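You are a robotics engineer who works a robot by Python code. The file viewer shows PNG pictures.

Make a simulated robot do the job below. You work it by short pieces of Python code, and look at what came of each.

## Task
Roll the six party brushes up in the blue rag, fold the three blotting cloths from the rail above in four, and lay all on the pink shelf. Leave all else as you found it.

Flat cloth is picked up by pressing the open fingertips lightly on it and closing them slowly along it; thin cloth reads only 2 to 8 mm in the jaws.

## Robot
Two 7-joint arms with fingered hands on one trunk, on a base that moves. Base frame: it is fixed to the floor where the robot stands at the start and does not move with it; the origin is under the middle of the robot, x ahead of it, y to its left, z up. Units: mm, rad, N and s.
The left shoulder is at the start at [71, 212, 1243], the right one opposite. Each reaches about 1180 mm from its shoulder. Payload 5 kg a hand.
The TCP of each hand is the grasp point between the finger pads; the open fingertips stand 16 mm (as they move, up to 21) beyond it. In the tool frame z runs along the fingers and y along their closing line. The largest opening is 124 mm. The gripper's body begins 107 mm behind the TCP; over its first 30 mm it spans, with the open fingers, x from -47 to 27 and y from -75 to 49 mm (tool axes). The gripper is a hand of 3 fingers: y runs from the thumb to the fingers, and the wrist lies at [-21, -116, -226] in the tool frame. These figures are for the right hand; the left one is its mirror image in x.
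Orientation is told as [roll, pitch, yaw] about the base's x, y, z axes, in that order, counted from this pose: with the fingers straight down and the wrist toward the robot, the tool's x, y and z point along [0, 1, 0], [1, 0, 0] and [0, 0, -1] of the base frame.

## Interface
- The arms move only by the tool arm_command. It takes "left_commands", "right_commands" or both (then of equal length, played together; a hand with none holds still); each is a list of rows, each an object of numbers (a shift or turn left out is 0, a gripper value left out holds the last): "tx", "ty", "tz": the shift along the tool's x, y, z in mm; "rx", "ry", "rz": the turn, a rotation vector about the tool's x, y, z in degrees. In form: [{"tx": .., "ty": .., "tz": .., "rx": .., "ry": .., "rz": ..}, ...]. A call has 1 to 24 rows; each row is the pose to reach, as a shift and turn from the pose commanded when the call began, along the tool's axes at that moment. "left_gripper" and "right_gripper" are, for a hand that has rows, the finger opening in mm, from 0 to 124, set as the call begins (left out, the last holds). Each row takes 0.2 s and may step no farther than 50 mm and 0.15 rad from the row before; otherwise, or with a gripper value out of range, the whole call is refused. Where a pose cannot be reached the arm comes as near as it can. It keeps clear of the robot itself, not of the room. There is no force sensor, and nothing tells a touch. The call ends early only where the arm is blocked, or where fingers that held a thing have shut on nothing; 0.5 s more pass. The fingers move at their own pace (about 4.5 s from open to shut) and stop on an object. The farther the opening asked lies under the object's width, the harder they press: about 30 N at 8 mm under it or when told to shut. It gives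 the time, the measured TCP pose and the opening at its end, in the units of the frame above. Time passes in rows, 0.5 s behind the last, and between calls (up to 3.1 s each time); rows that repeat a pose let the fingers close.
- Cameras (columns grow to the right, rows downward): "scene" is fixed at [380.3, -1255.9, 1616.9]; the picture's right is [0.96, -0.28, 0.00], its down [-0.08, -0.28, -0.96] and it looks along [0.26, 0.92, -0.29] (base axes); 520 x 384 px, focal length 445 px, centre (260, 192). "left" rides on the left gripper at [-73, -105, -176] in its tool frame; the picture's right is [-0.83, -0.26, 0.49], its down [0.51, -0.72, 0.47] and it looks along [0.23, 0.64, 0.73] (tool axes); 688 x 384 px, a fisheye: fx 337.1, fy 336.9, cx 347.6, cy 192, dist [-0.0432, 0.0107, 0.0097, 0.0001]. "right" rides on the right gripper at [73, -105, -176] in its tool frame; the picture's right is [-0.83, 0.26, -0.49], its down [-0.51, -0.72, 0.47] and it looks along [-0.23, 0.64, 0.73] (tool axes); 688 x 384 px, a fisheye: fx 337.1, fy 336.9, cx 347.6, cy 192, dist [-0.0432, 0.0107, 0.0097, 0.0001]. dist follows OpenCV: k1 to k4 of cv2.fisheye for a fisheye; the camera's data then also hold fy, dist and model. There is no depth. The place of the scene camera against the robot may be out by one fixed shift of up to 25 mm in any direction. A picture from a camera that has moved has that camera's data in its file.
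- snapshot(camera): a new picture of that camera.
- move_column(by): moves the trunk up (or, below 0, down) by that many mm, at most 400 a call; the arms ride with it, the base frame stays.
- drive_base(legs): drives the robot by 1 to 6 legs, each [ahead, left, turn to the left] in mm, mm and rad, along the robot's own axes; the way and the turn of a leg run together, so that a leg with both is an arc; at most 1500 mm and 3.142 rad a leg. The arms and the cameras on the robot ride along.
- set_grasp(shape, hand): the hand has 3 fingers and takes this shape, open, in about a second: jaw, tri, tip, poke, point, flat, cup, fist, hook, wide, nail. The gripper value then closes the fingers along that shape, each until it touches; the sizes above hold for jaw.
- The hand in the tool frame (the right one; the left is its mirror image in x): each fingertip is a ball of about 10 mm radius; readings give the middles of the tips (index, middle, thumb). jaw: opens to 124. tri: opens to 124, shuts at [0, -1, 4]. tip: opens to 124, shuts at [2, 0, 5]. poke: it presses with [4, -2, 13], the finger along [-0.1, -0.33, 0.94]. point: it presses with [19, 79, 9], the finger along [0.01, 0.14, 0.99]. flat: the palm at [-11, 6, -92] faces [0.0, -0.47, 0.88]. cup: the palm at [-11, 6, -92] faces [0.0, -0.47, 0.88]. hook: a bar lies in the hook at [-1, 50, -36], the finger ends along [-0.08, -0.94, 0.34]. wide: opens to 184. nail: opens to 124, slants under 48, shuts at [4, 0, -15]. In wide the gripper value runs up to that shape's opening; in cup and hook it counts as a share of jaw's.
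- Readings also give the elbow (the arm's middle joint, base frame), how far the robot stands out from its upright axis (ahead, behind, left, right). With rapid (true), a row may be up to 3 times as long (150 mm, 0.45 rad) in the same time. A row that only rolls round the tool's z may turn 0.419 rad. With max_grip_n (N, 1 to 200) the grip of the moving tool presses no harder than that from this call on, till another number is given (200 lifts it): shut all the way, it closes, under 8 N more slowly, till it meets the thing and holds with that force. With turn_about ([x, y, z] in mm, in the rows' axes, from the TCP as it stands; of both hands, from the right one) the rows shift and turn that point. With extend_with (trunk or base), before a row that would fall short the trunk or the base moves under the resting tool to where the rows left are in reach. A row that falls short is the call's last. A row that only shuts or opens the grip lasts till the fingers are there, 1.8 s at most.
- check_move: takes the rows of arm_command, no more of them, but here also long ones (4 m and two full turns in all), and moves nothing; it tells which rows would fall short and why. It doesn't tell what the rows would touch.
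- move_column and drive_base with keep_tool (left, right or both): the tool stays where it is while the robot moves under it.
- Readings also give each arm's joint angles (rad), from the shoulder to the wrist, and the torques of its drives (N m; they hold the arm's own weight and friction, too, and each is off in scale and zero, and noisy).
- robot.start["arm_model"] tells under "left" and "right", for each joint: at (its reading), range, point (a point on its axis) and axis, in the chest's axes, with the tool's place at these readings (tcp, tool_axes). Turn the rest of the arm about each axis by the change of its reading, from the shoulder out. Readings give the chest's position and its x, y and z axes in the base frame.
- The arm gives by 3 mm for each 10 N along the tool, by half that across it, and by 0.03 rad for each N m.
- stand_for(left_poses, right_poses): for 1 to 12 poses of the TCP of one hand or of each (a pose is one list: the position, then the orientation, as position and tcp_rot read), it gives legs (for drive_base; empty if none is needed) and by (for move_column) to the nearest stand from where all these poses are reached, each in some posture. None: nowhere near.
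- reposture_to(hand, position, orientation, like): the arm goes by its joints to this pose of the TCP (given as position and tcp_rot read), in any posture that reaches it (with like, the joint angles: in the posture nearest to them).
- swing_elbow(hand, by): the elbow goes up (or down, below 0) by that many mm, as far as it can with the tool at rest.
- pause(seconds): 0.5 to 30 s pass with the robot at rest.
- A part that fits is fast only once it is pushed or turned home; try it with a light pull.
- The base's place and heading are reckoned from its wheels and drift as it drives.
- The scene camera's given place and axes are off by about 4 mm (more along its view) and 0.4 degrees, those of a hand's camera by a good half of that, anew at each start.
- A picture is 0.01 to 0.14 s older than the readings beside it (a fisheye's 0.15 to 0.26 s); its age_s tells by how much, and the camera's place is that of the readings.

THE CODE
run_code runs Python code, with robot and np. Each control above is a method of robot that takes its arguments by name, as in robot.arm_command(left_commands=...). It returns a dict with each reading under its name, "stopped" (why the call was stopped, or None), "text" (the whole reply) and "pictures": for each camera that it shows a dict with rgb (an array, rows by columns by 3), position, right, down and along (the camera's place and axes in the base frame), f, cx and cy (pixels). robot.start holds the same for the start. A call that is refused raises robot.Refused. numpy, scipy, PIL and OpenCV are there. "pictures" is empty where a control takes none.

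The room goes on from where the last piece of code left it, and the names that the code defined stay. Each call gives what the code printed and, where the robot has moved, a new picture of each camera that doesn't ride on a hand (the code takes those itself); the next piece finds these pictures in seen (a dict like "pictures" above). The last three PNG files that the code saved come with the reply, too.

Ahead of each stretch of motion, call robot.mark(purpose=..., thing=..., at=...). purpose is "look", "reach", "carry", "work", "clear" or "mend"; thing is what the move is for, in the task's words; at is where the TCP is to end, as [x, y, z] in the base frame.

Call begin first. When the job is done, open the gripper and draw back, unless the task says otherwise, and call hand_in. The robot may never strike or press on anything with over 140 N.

Request:
begin()

```text
The code runs in /workdir/runs/start0.
t: 0.0
left_position: [836.4, 189.6, 1630.4]
left_tcp_rot: [0.005, 0.005, -0.005]
left_grip_width: 123.8
left_shape: jaw
left_fingertips: [[-8.6, 71.5, 4.1], [15.6, 70.8, 4.5], [0.2, -72.0, 1.6]]
left_joint angles: [2.709, 0.302, -1.29, 0.658, 1.354, -1.768, 0.33]
left_joint torques: [33.73, -2.28, 10.75, 1.32, -0.21, 0.97, 0.55]
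left_elbow: [431.0, 320.9, 1540.9]
right_position: [623.0, -309.1, 1627.8]
right_tcp_rot: [0.0, 0.002, -0.002]
right_grip_width: 123.8
right_shape: jaw
right_fingertips: [[9.4, 71.1, 4.2], [-15.9, 72.0, 5.2], [0.0, -72.0, 2.5]]
right_joint angles: [0.019, 2.351, 1.288, 1.365, -1.262, 1.703, -2.594]
right_joint torques: [24.9, 16.81, 10.33, -6.82, -0.27, -1.09, 0.09]
right_elbow: [237.0, -527.9, 1563.9]
trunk travel left (down, up): [-437.0, 126.0]
robot x, y, heading: [-1.1, 0.6, 0.002]
stands out: [930.0, 260.0, 400.0, 620.0]
chest position: [53.1, -0.1, 1252.4]
chest axes: [[0.8923, 0.0, -0.4515], [0.0001, 1.0, 0.0], [0.4515, 0.0, 0.8923]]
at 0 s; pictures: scene
```

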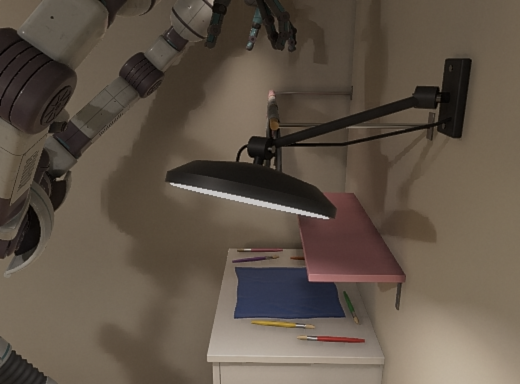

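```python
from PIL import Image
import json
print(robot.start.keys())
print(robot.start['arm_model'])
def save(p,name,sc=2):
    im=Image.fromarray(p['rgb']); im=im.resize((int(im.width*sc),int(im.height*sc)),Image.LANCZOS); im.save(name)
for c in ['scene','left','right']:
    r=robot.snapshot(camera=c)
    p=r['pictures'][c]
    print(c,{k:v for k,v in p.items() if k!='rgb'})
    save(p,c+'.png',2.5 if c=='scene' else 2)
    globals()['p0_'+c]=p
print([m for m in dir(robot) if not m.startswith('_')])
```

```text
dict_keys(['stopped', 'text', 't', 'left_position', 'left_tcp_rot', 'left_grip_width', 'left_shape', 'left_fingertips', 'left_joint angles', 'left_joint torques', 'left_elbow', 'right_position', 'right_tcp_rot', 'right_grip_width', 'right_shape', 'right_fingertips', 'right_joint angles', 'right_joint torques', 'right_elbow', 'trunk travel left (down, up)', 'robot x, y, heading', 'stands out', 'chest position', 'chest axes', 'pictures', 'arm_model'])
{'left': {'at': [2.70858, 0.30229, -1.29015, 0.65747, 1.35455, -1.76854, 0.32987], 'range': [[-1.15192, 2.96706], [-0.40143, 2.56563], [-2.56563, 2.56563], [0.03491, 2.51327], [-2.86234, 2.86234], [-2.00713, 2.00713], [-3.00197, 3.00197]], 'point': [[20.0, 127.9, 0.0], [20.0, 211.7, 0.0], [77.5, 254.4, 124.4], [206.9, 321.2, 428.1], [252.9, 307.9, 565.8], [324.0, 210.3, 840.7], [373.2, 210.4, 816.2]], 'axis': [[0.0, -1.0, 0.0], [-0.9077, 0.0, 0.4195], [-0.4005, -0.2977, -0.8666], [0.9068, -0.2643, -0.3283], [-0.2367, 0.325, -0.9156], [-0.146, -0.9436, -0.2972], [-0.8953, -0.0017, 0.4455]], 'slides': [False, False, False, False, False, False, False], 'tcp': [528.3, 189.7, 690.6], 'tool_axes': [[0.0018, 1.0, 0.0076], [0.8946, -0.005, 0.4469], [0.4469, 0.006, -0.8945]]}, 'right': {'at': [0.0192, 2.35026, 1.28858, 1.36502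, -1.26135, 1.70344, -2.59373], 'range': [[-1.15192, 2.96706], [-0.40143, 2.56563], [-2.56563, 2.56563], [0.03491, 2.51327], [-2.86234, 2.86234], [-2.00713, 2.00713], [-3.00197, 3.00197]], 'point': [[20.0, -128.0, 0.0], [20.0, -211.7, 0.0], [18.1, -313.8, 100.8], [23.1, -527.8, 360.9], [57.0, -484.9, 496.1], [134.1, -330.1, 741.6], [183.5, -330.2, 717.2]], 'axis': [[0.0, -1.0, 0.0], [-0.9998, 0.0, -0.0191], [-0.0134, -0.7113, 0.7027], [-0.9641, 0.1957, 0.1797], [0.257, 0.5154, 0.8175], [-0.2295, 0.8543, -0.4665], [0.8966, -0.0011, -0.4429]], 'slides': [False, False, False, False, False, False, False], 'tcp': [339.0, -309.0, 592.2], 'tool_axes': [[0.0015, 1.0, 0.0006], [0.8933, -0.0016, 0.4495], [0.4495, -0.0001, -0.8933]]}}
scene {'position': array([  380.3, -1255.9,  1616.9]), 'right': array([ 0.9613, -0.2754,  0.    ]), 'down': array([-0.0788, -0.275 , -0.9582]), 'along': array([ 0.2639,  0.9212, -0.286 ]), 'f': 445.1, 'cx': 260.0, 'cy': 192.0, 'age_s': 0.063}
left {'position': array([ 732.3,  117.1, 1806.1]), 'right': array([-0.2698, -0.8255, -0.4957]), 'down': array([-0.7213,  0.5143, -0.464 ]), 'along': array([ 0.6379,  0.2323, -0.7342]), 'f': 337.1, 'cx': 347.6, 'cy': 192.0, 'fy': 336.9, 'dist': array([-0.0432,  0.0107,  0.0097,  0.0001]), 'model': 'fisheye', 'age_s': 0.187}
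right {'position': array([ 518.5, -235.2, 1804.7]), 'right': array([ 0.261 , -0.8308,  0.4916]), 'down': array([-0.7244, -0.5053, -0.4691]), 'along': array([ 0.6381, -0.2336, -0.7337]), 'f': 337.1, 'cx': 347.6, 'cy': 192.0, 'fy': 336.9, 'dist': array([-0.0432,  0.0107,  0.0097,  0.0001]), 'model': 'fisheye', 'age_s': 0.185}
['Refused', 'start']
at 0 s; pictures: scene.png, left.png, right.png
```

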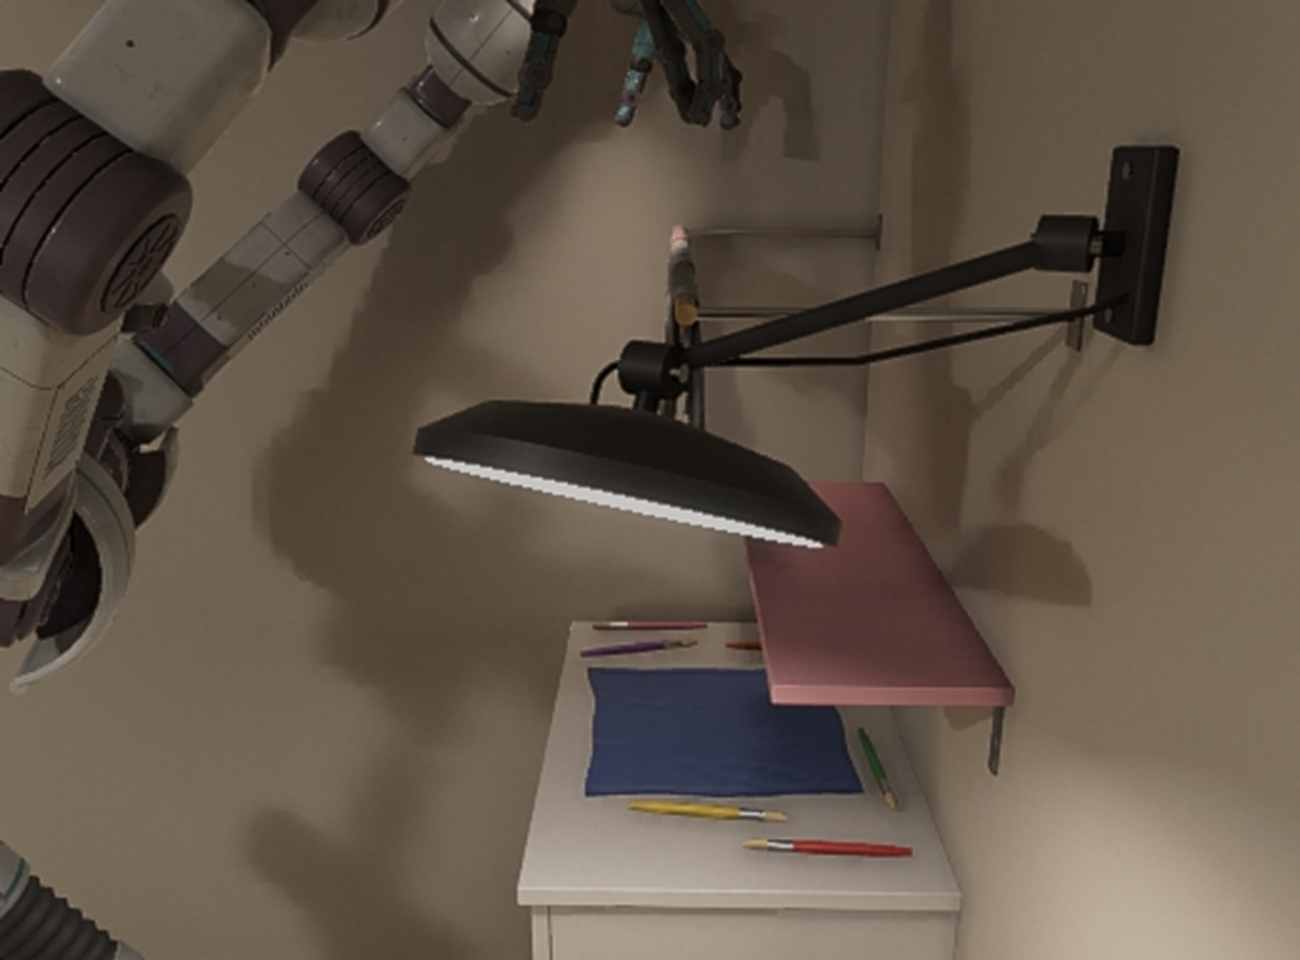

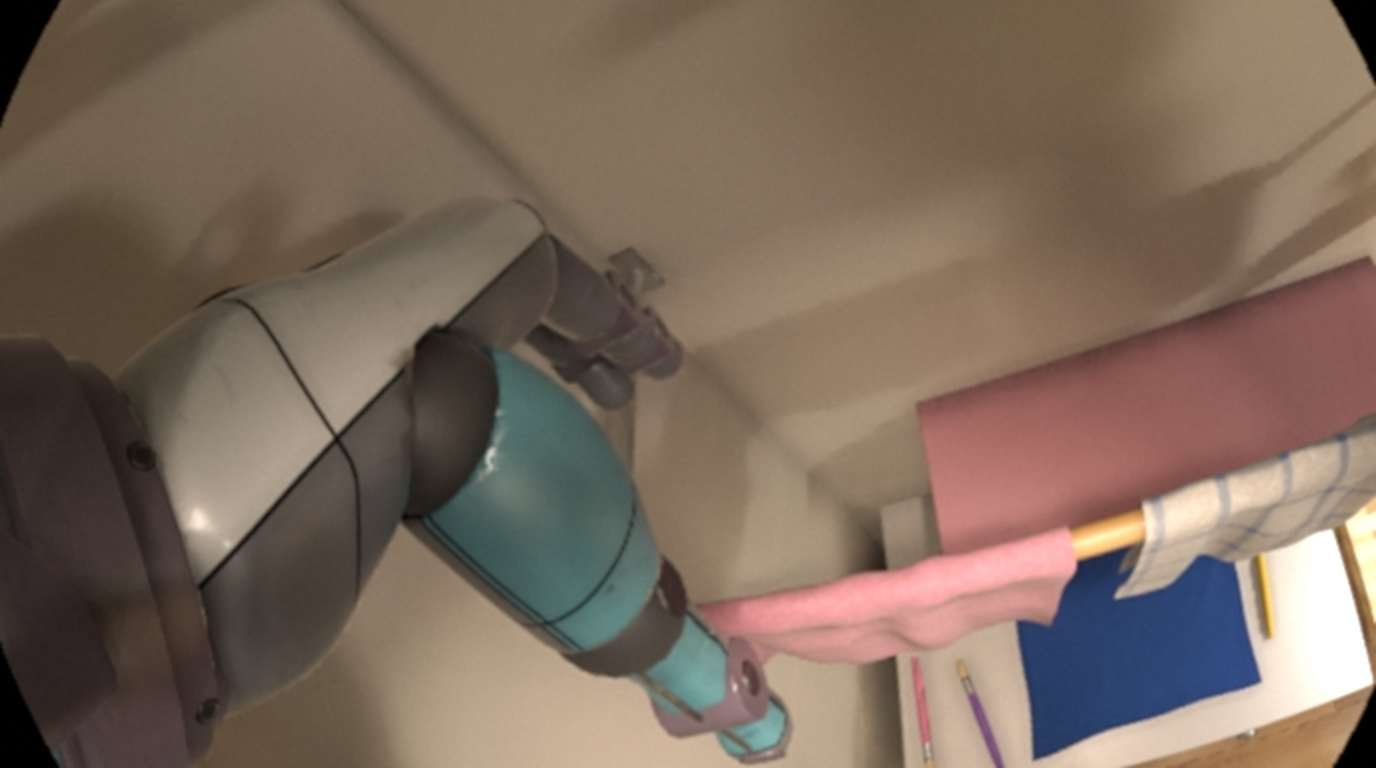

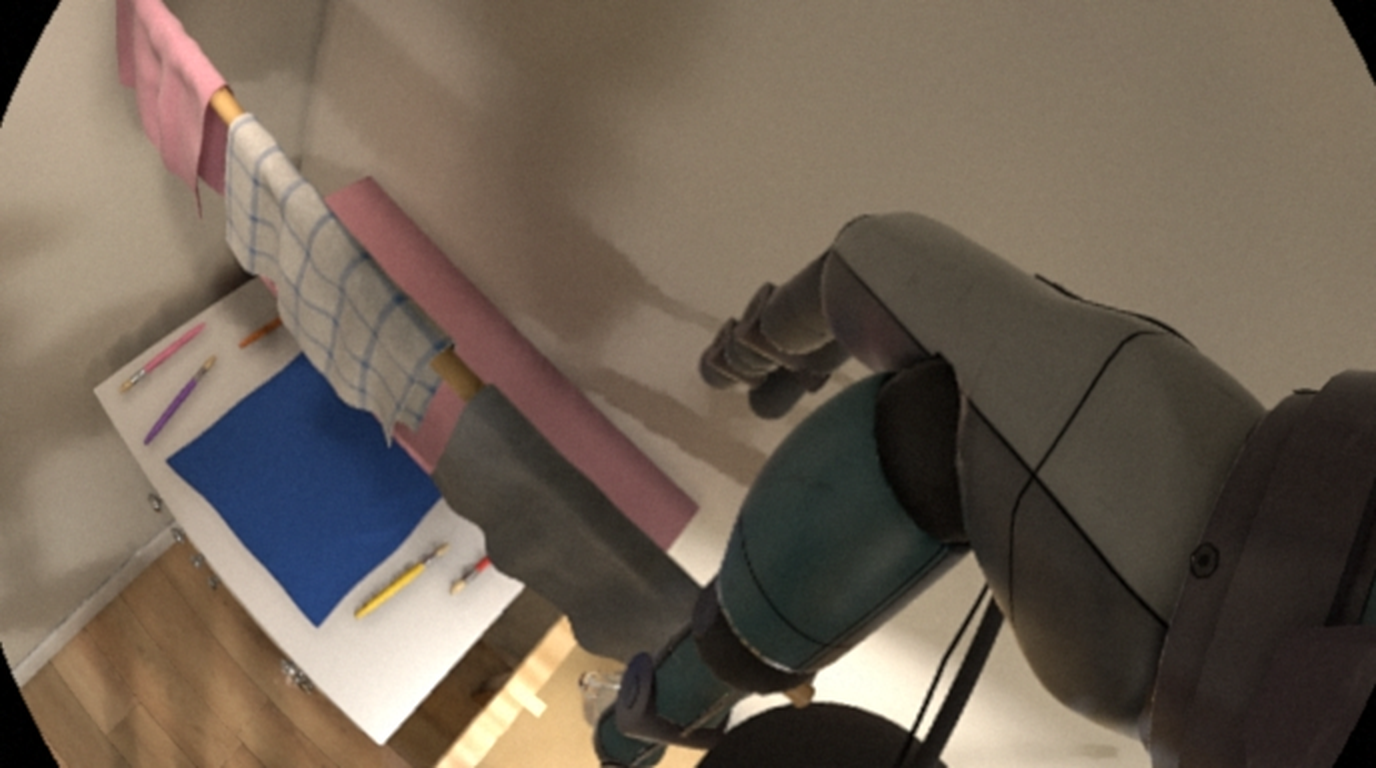

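```python
import cv2
from scipy.spatial.transform import Rotation as Rot
from PIL import ImageDraw
def ray(p,u,v):
    if p.get('model')=='fisheye':
        x=(u-p['cx'])/p['f']; y=(v-p['cy'])/p['fy']
        td=np.hypot(x,y); k=p['dist']; t=td
        for i in range(20):
            t=td/(1+k[0]*t**2+k[1]*t**4+k[2]*t**6+k[3]*t**8)
        d=np.array([np.sin(t)*x/max(td,1e-9),np.sin(t)*y/max(td,1e-9),np.cos(t)])
    else:
        d=np.array([(u-p['cx'])/p['f'],(v-p['cy'])/p['f'],1.]); d/=np.linalg.norm(d)
    d=d[0]*np.array(p['right'])+d[1]*np.array(p['down'])+d[2]*np.array(p['along'])
    return np.array(p['position'],float),d/np.linalg.norm(d)
def proj(p,X):
    X=np.asarray(X,float); q=X-np.array(p['position'])
    x=q@np.array(p['right']); y=q@np.array(p['down']); z=q@np.array(p['along'])
    if p.get('model')=='fisheye':
        r=np.hypot(x,y); t=np.arctan2(r,z); k=p['dist']
        td=t*(1+k[0]*t**2+k[1]*t**4+k[2]*t**6+k[3]*t**8)
        r=np.maximum(r,1e-9)
        return np.stack([p['cx']+p['f']*td*x/r,p['cy']+p['fy']*td*y/r],-1)
    return np.stack([p['cx']+p['f']*x/z,p['cy']+p['f']*y/z],-1)
def onp(p,u,v,val,ax=2):
    o,d=ray(p,u,v); return o+d*(val-o[ax])/d[ax]
def tri(*obs):
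    A=np.zeros((3,3));b=np.zeros(3);R=[]
    for p,u,v in obs:
        o,d=ray(p,u,v);M=np.eye(3)-np.outer(d,d);A+=M;b+=M@o;R.append((o,M))
    X=np.linalg.solve(A,b)
    return X.round(1),[round(float(np.linalg.norm(M@(X-o))),1) for o,M in R]
def crop(p,box,name,sc=5,grid=20,gain=1.0):
    a=np.clip(p['rgb'].astype(float)*gain,0,255).astype(np.uint8)
    im=Image.fromarray(a).crop(box); im=im.resize((im.width*sc,im.height*sc),Image.BICUBIC)
    d=ImageDraw.Draw(im)
    for u in range((box[0]//grid+1)*grid,box[2],grid):
        x=(u-box[0]+.5)*sc; d.line([(x,0),(x,8)],fill='yellow'); d.text((x+2,8),str(u),fill='yellow')
        for v in range((box[1]//grid+1)*grid,box[3],grid):
            y=(v-box[1]+.5)*sc; d.ellipse([x-1,y-1,x+1,y+1],fill='yellow')
    for v in range((box[1]//grid+1)*grid,box[3],grid):
        y=(v-box[1]+.5)*sc; d.line([(0,y),(8,y)],fill='yellow'); d.text((10,y-4),str(v),fill='yellow')
    im.save(name)
crop(p0_scene,(190,170,430,384),'a.png',5,gain=1.3)
crop(p0_right,(30,0,380,384),'b.png',3,gain=1.2)
crop(p0_left,(330,100,688,384),'c.png',4)
```

```text
at 0 s; pictures: a.png, b.png, c.png
```

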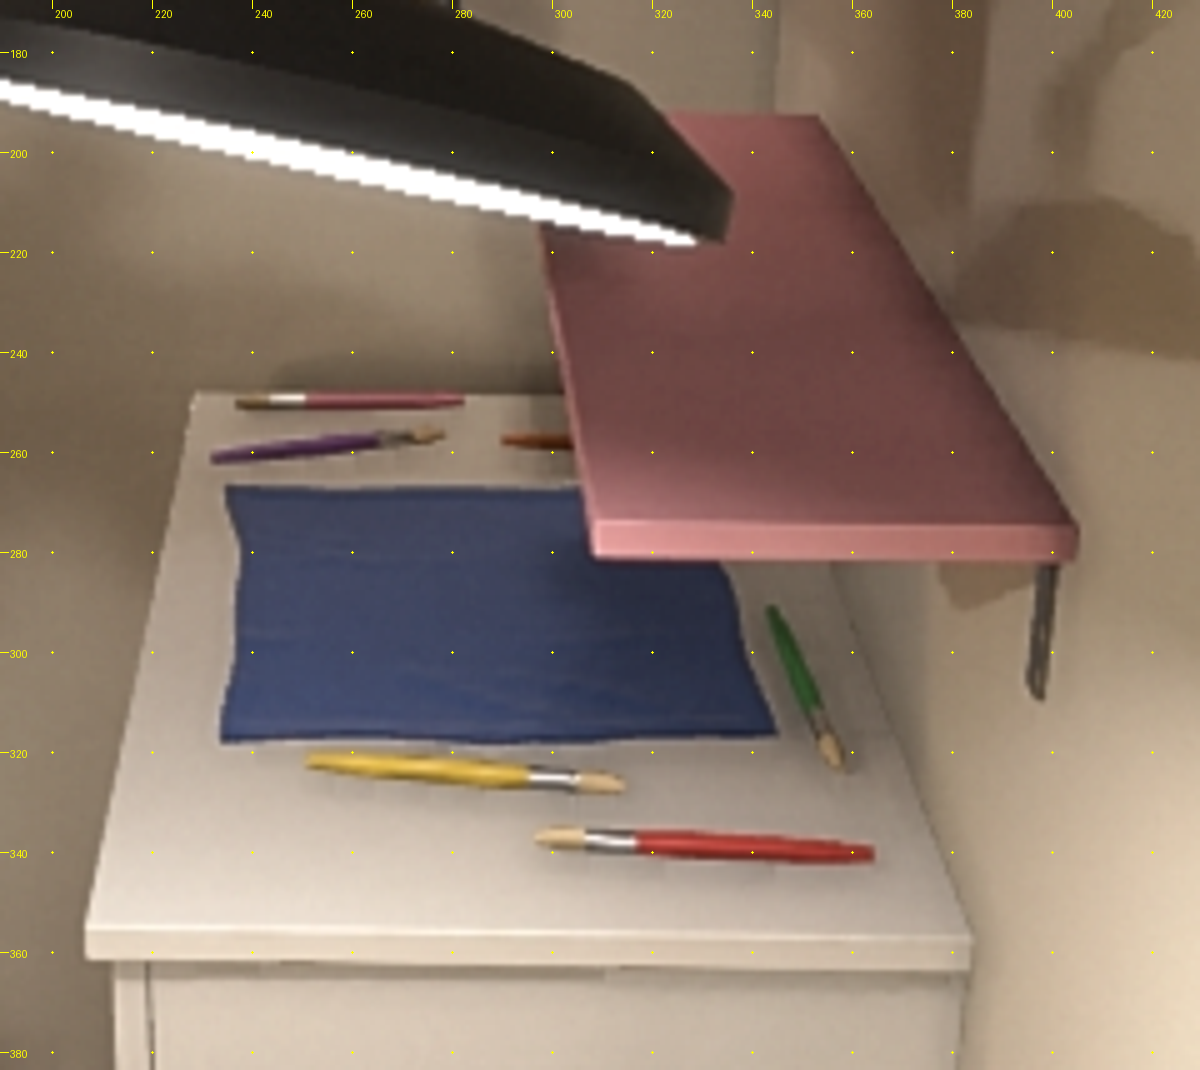

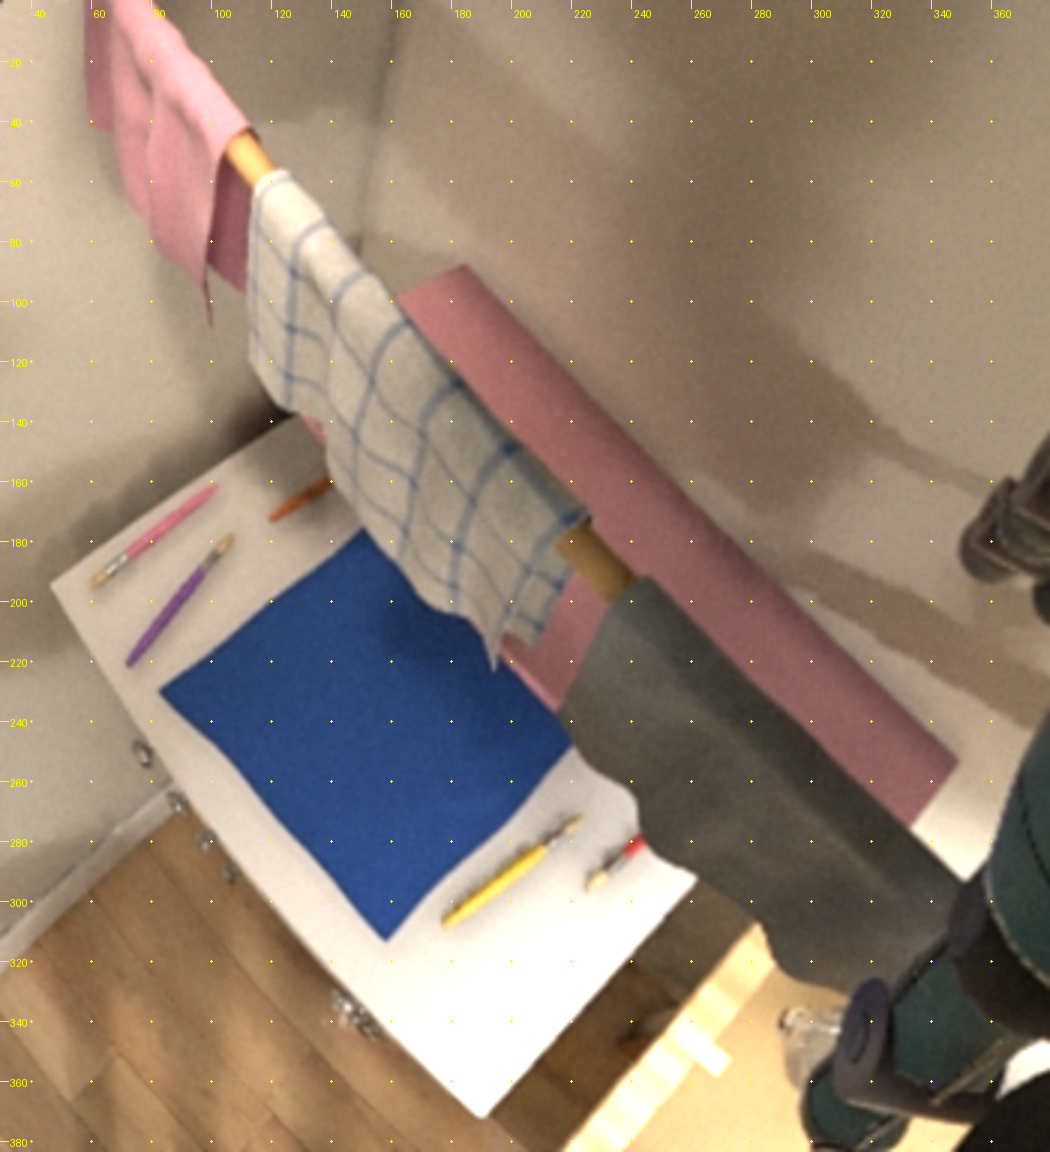

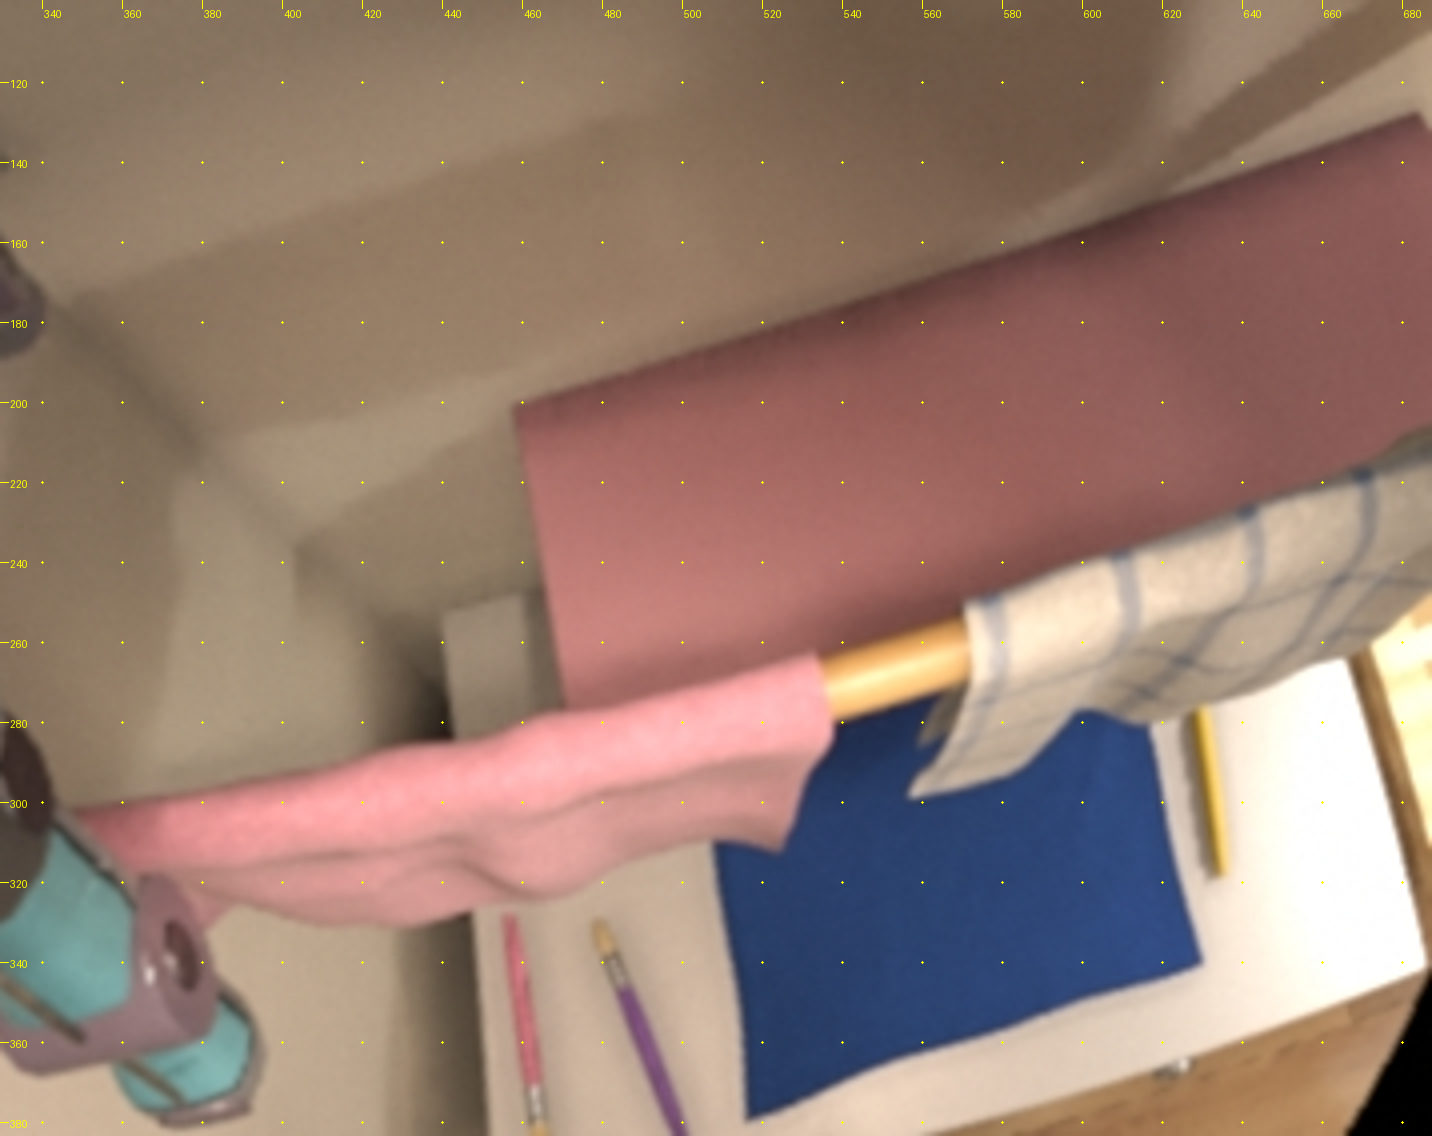

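```python
S=lambda x,y:(p0_scene,190+x/5-.5,170+y/5-.5)
Rr=lambda x,y:(p0_right,30+x/3-.5,y/3-.5)
L=lambda x,y:(p0_left,330+x/4-.5,100+y/4-.5)
pts={
'rag near-left':[S(226,486),Rr(159,691),L(746,1121)],
'rag near-right':[S(220,743),Rr(387,941),L(1203,963)],
'table near right':[S(86,927),Rr(483,1117),L(1428,966)],
'table near left':[S(196,393),Rr(50,585)],
'yellow end':[S(306,761),Rr(443,925),L(1222,877)],
'yellow tip':[S(627,785),Rr(583,819)],
'red tip':[S(535,836),Rr(586,888)],
'pink end':[S(466,400),Rr(217,487),L(509,914)],
'pink tip':[S(236,403),Rr(91,587)],
'purple end':[S(212,459),Rr(127,666)],
'purple tip':[S(445,434),Rr(232,535),L(599,919)],
'orange end':[S(501,440),Rr(271,519)],
'shelf far left':[S(819,115),Rr(465,264),L(512,404)],
'shelf far right':[S(1078,524),Rr(960,761),L(1419,112)],
'check top left':[Rr(285,171),L(965,603)],
'pink top right':[Rr(248,127),L(815,654)],
'check bottom left':[Rr(249,358),L(908,797)],
'pink bottom right':[Rr(211,328),L(781,852)],
}
for k,v in pts.items():
    print(k,tri(*v), tri(*v[1:]) if len(v)==3 else '')
```

```text
rag near-left (array([696.2, 157.6, 902.7]), [6.3, 9.8, 7.7]) (array([701.2, 164.7, 863.5]), [2.2, 2.2])
rag near-right (array([ 622.2, -149.5,  895.8]), [5.2, 7.3, 5.9]) (array([ 624.3, -153.1,  869.5]), [2.5, 2.5])
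table near right (array([ 520.9, -288.4,  891.4]), [5.3, 7.4, 5.9]) (array([ 520.5, -295.4,  865.8]), [3.2, 3.2])
table near left (array([704.3, 308.3, 914.6]), [2.1, 2.1]) 
yellow end (array([ 662.5, -187.3,  899.9]), [4.3, 7.4, 6.2]) (array([ 665.1, -192.3,  870.9]), [2.1, 2.1])
yellow tip (array([ 819. , -265.5,  907.5]), [3.0, 3.0]) 
red tip (array([ 757.5, -294.7,  907.3]), [0.5, 0.5]) 
pink end (array([902.3, 243.2, 907.3]), [4.4, 10.4, 7.3]) (array([915.3, 255.7, 862.7]), [1.6, 1.6])
pink tip (array([726.7, 264.5, 922.4]), [2.8, 2.8]) 
purple end (array([689.7, 183.1, 917.9]), [2.6, 2.6]) 
purple tip (array([869.2, 191.5, 906.7]), [4.0, 8.5, 6.4]) (array([879.1, 199.7, 870.2]), [0.6, 0.6])
orange end (array([898.2, 153.6, 919.1]), [0.6, 0.6]) 
shelf far left (array([1101.4,   86. , 1163.8]), [7.1, 10.8, 6.8]) (array([1121.9,   91.5, 1130.1]), [0.0, 0.0])
shelf far right (array([ 925. , -493. , 1158.5]), [7.8, 7.1, 6.7]) (array([ 931.2, -505.2, 1136.8]), [1.2, 1.2])
check top left (array([ 802.1,   31.3, 1479.9]), [1.1, 1.1]) 
pink top right (array([ 812.8,   70.7, 1480.7]), [1.0, 1.0]) 
check bottom left (array([ 786.5,   46.6, 1345.3]), [0.7, 0.7]) 
pink bottom right (array([ 796.4,   91.9, 1330.9]), [1.4, 1.4])
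at 0 s; pictures: none, as the robot has not moved
```

```python
R0=np.array([[0,1,0],[1,0,0],[0,0,-1.]]).T
def Rm(rpy): return Rot.from_euler('xyz',rpy).as_matrix()@R0
def rpy_of(R): return Rot.from_matrix(R@R0.T).as_euler('xyz')
st=robot.start
tips={}
for h in ['left','right']:
    R=Rm(st[h+'_tcp_rot']);P=np.array(st[h+'_position'])
    tips[h]=np.array([P+R@np.array(t) for t in st[h+'_fingertips']])
    print(h,tips[h].round(1),proj(p0_scene,tips[h]).round(1))
crop(p0_scene,(190,0,320,70),'a.png',10,grid=10,gain=2.0)
crop(p0_scene,(150,40,490,240),'b.png',4,grid=20,gain=1.8)
crop(p0_right,(200,250,560,384),'c.png',4,grid=20,gain=1.3)
```

```text
left [[ 907.8  180.7 1625.9]
 [ 907.3  204.9 1625.6]
 [ 764.4  190.2 1629.2]] [[294.   56.3]
 [291.3  56.4]
 [251.   55.1]]
right [[ 694.1 -299.8 1623.5]
 [ 695.  -325.1 1622.5]
 [ 551.  -309.  1625.4]] [[277.8  56. ]
 [281.9  56.4]
 [213.   54.8]]
at 0 s; pictures: a.png, b.png, c.png
```

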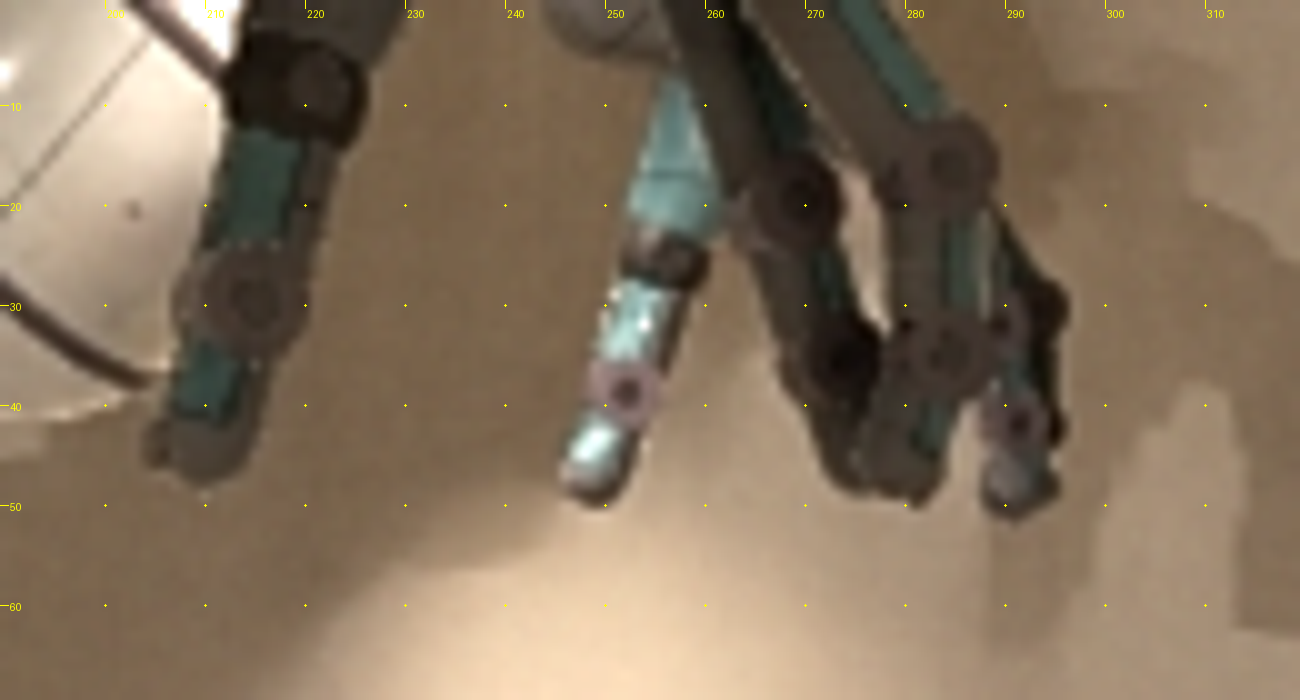

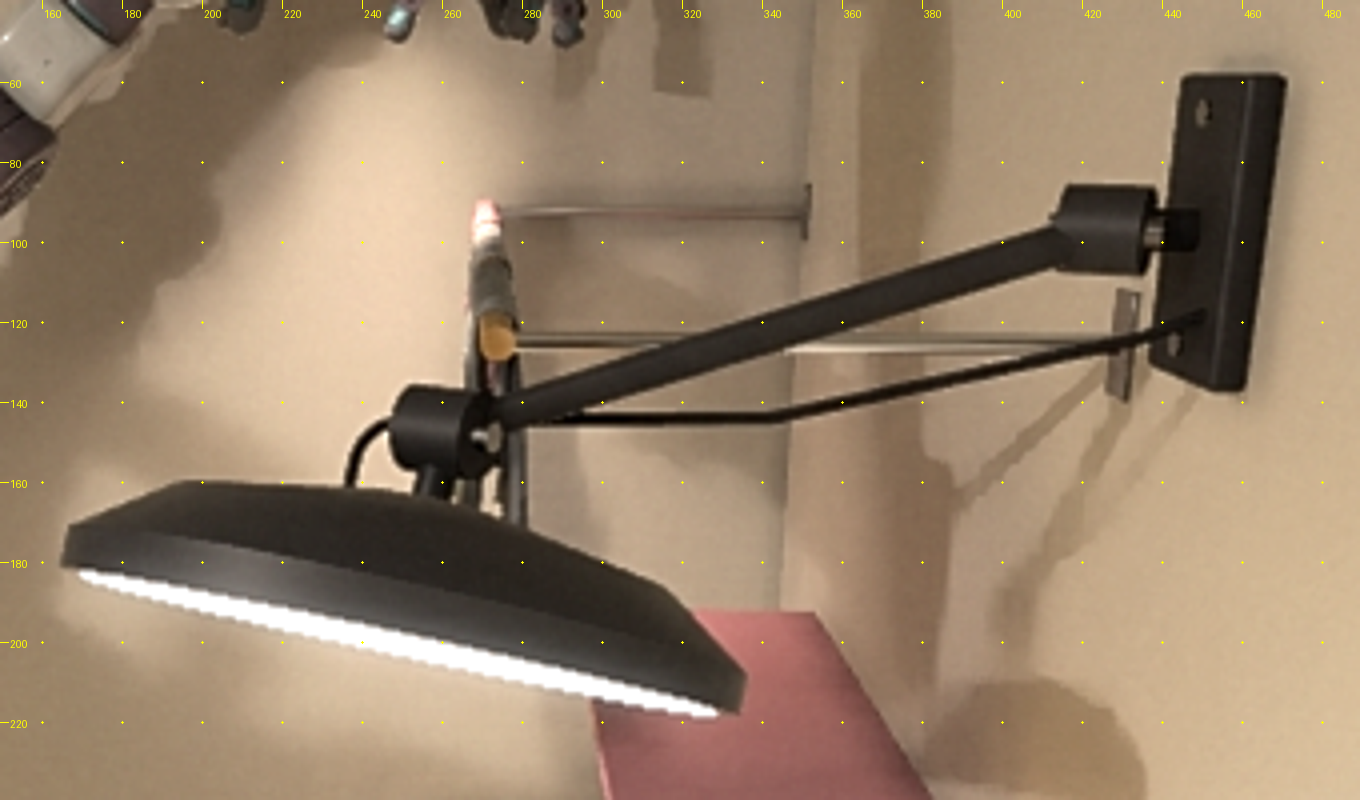

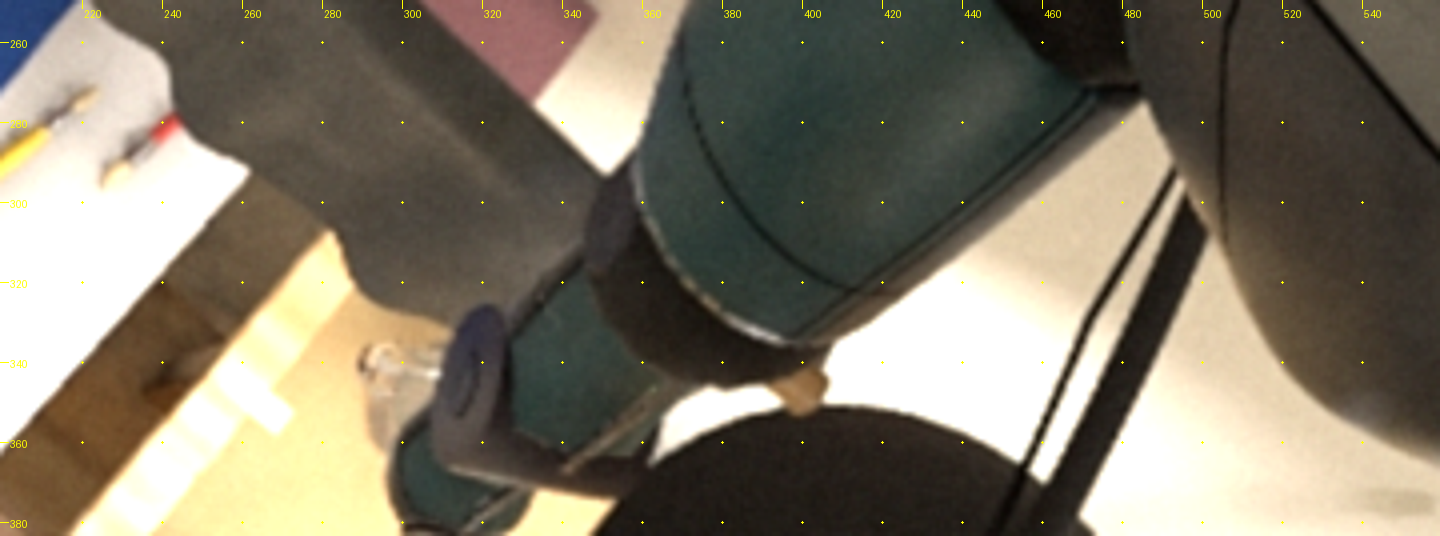

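```python
from scipy.optimize import least_squares
def corr(p,c):
    # c: 3 shift (cam axes), 3 rotvec (cam axes)
    B=np.array([p['right'],p['down'],p['along']],float).T
    q=dict(p); q['position']=np.array(p['position'])+B@c[:3]
    B2=B@Rot.from_rotvec(c[3:]).as_matrix(); q['right'],q['down'],q['along']=B2.T
    return q
camname={id(p0_scene):0,id(p0_left):1,id(p0_right):2}
P0=[p0_scene,p0_left,p0_right]
names=list(pts)
known=[(tips['right'][2],(209.3,43)),(tips['left'][2],(248.3,46.3)),(tips['left'][1],(290,47.5)),(tips['right'][1],(279.3,45.3))]
tabpts={'rag near-left':2,'rag near-right':2,'table near right':0,'table near left':0,'yellow end':6,'yellow tip':6,'red tip':6,'pink end':6,'pink tip':6,'purple end':6,'purple tip':6,'orange end':6}
def res(x):
    cs=x[:18].reshape(3,6); X=x[19:].reshape(-1,3); zt=x[18]
    Q=[corr(P0[i],cs[i]) for i in range(3)]
    r=[]
    for n,Xi in zip(names,X):
        for p,u,v in pts[n]: r+=list((proj(Q[camname[id(p)]],Xi)-[u,v])/0.7)
        if n in tabpts: r.append((Xi[2]-zt-tabpts[n])/1.5)
    r.append((X[names.index('shelf far left')][2]-X[names.index('shelf far right')][2])/1)
    for Xk,uv in known: r+=list((proj(Q[0],Xk)-uv)/1.5)
    r+=list(cs[0,:3]/13)+list(cs[0,3:]/0.007)
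    for i in (1,2): r+=list(cs[i,:3]/3.5)+list(cs[i,3:]/0.006)
    return np.array(r)
x0=np.r_[np.zeros(18),880,np.array([tri(*pts[n])[0] for n in names]).ravel()]
s=least_squares(res,x0,x_scale='jac')
cs=s.x[:18].reshape(3,6);print(cs.round(4),s.x[18],s.cost)
cov=np.linalg.inv(s.jac.T@s.jac);print('sd z',cov[18,18]**.5)
XX=dict(zip(names,s.x[19:].reshape(-1,3)))
for n in names: print(n,XX[n].round(1))
Q0=[corr(P0[i],cs[i]) for i in range(3)]
d=XX['table near left']-XX['table near right'];print(np.degrees(np.arctan2(d[0],d[1])),np.linalg.norm(d))
d=XX['shelf far left']-XX['shelf far right'];print(np.degrees(np.arctan2(d[0],d[1])),np.linalg.norm(d))
```

```text
[[ 2.62990e+00  1.75593e+01  1.08653e+01 -3.80000e-03  3.10000e-03
   1.40000e-03]
 [ 1.09620e+00  1.56680e+00 -1.66600e-01  2.00000e-03  1.00000e-03
  -3.90000e-03]
 [ 2.03720e+00 -2.35220e+00 -2.33380e+00 -1.00000e-04 -3.00000e-03
   1.20000e-03]] 876.7786979170728 8.886420147755741
sd z 7.033783952077548
rag near-left [700.1 161.6 879.2]
rag near-right [ 624.2 -152.5  878.6]
table near right [ 521.8 -293.5  876.6]
table near left [715.2 336.8 876.6]
yellow end [ 664.8 -191.   882.7]
yellow tip [ 827.  -263.6  882.7]
red tip [ 764.1 -293.6  882.8]
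pink end [910.1 249.9 882.7]
pink tip [738.9 292.6 882.9]
purple end [699.3 204.3 882.7]
purple tip [876.3 196.4 882.9]
orange end [914.5 174.6 882.8]
shelf far left [1112.9   89.4 1144.7]
shelf far right [ 929.3 -501.  1145. ]
check top left [ 800.7   31.2 1485.4]
pink top right [ 811.    70.1 1486.7]
check bottom left [ 784.9   46.2 1352.5]
pink bottom right [ 794.2   91.  1339. ]
17.06034567372886 659.3146549248903
17.277490825624298 618.2870259674112
at 0 s; pictures: none, as the robot has not moved
```

```python
YAW=np.radians(-17.15)
RW=Rot.from_euler('z',YAW).as_matrix()   # room->base
def W(u,v,z): return RW@np.array([u,v,z],float)
def U(X): return (np.asarray(X,float)@RW)
for n in names: print(n,U(XX[n]).round(1))
def ortho(p,z,ur=(520,1100),vr=(-220,620),sc=1.5,name=None,gain=1.0,grid=50,marks=()):
    us=np.arange(ur[1],ur[0],-1/sc); vs=np.arange(vr[1],vr[0],-1/sc)
    UU,VV=np.meshgrid(us,vs,indexing='ij')
    X=np.stack([UU,VV,np.full_like(UU,z)],-1)@RW.T
    uv=proj(p,X).astype(np.float32)
    im=cv2.remap(p['rgb'],uv[...,0],uv[...,1],cv2.INTER_CUBIC)
    im=np.clip(im*float(gain),0,255).astype(np.uint8)
    if name:
        I=Image.fromarray(im);d=ImageDraw.Draw(I)
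        for u in range((int(ur[0])//grid+1)*grid,int(ur[1]),grid):
            y=(ur[1]-u)*sc; d.text((2,y-5),str(u),fill='yellow')
            for v in range((int(vr[0])//grid+1)*grid,int(vr[1]),grid):
                x=(vr[1]-v)*sc; d.line([x-3,y,x+3,y],fill='yellow');d.line([x,y-3,x,y+3],fill='yellow')
        for v in range((int(vr[0])//grid+1)*grid,int(vr[1]),grid):
            d.text(((vr[1]-v)*sc-8,2),str(v),fill='yellow')
        for m in marks:
            x=(vr[1]-m[1])*sc;y=(ur[1]-m[0])*sc; d.ellipse([x-4,y-4,x+4,y+4],outline='red')
        I.save(name)
    return im
ortho(Q0[0],880,name='a.png',gain=1.3);ortho(Q0[2],880,name='b.png');ortho(Q0[1],880,name='c.png')
```

```text
rag near-left [621.3 360.9 879.2]
rag near-right [641.5  38.3 878.6]
table near right [ 585.1 -126.6  876.6]
table near left [584.1 532.8 876.6]
yellow end [691.6  13.5 882.7]
yellow tip [868.   -8.  882.7]
red tip [816.7 -55.3 882.8]
pink end [796.  507.2 882.7]
pink tip [619.7 497.5 882.9]
purple end [607.9 401.4 882.7]
purple tip [779.4 446.1 882.9]
orange end [822.3 436.5 882.8]
shelf far left [1037.1  413.6 1144.7]
shelf far right [1035.7 -204.7 1145. ]
check top left [ 755.8  265.9 1485.4]
pink top right [ 754.2  306.1 1486.7]
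check bottom left [ 736.3  275.6 1352.5]
pink bottom right [ 732.   321.1 1339. ]
at 0 s; pictures: a.png, b.png, c.png
```

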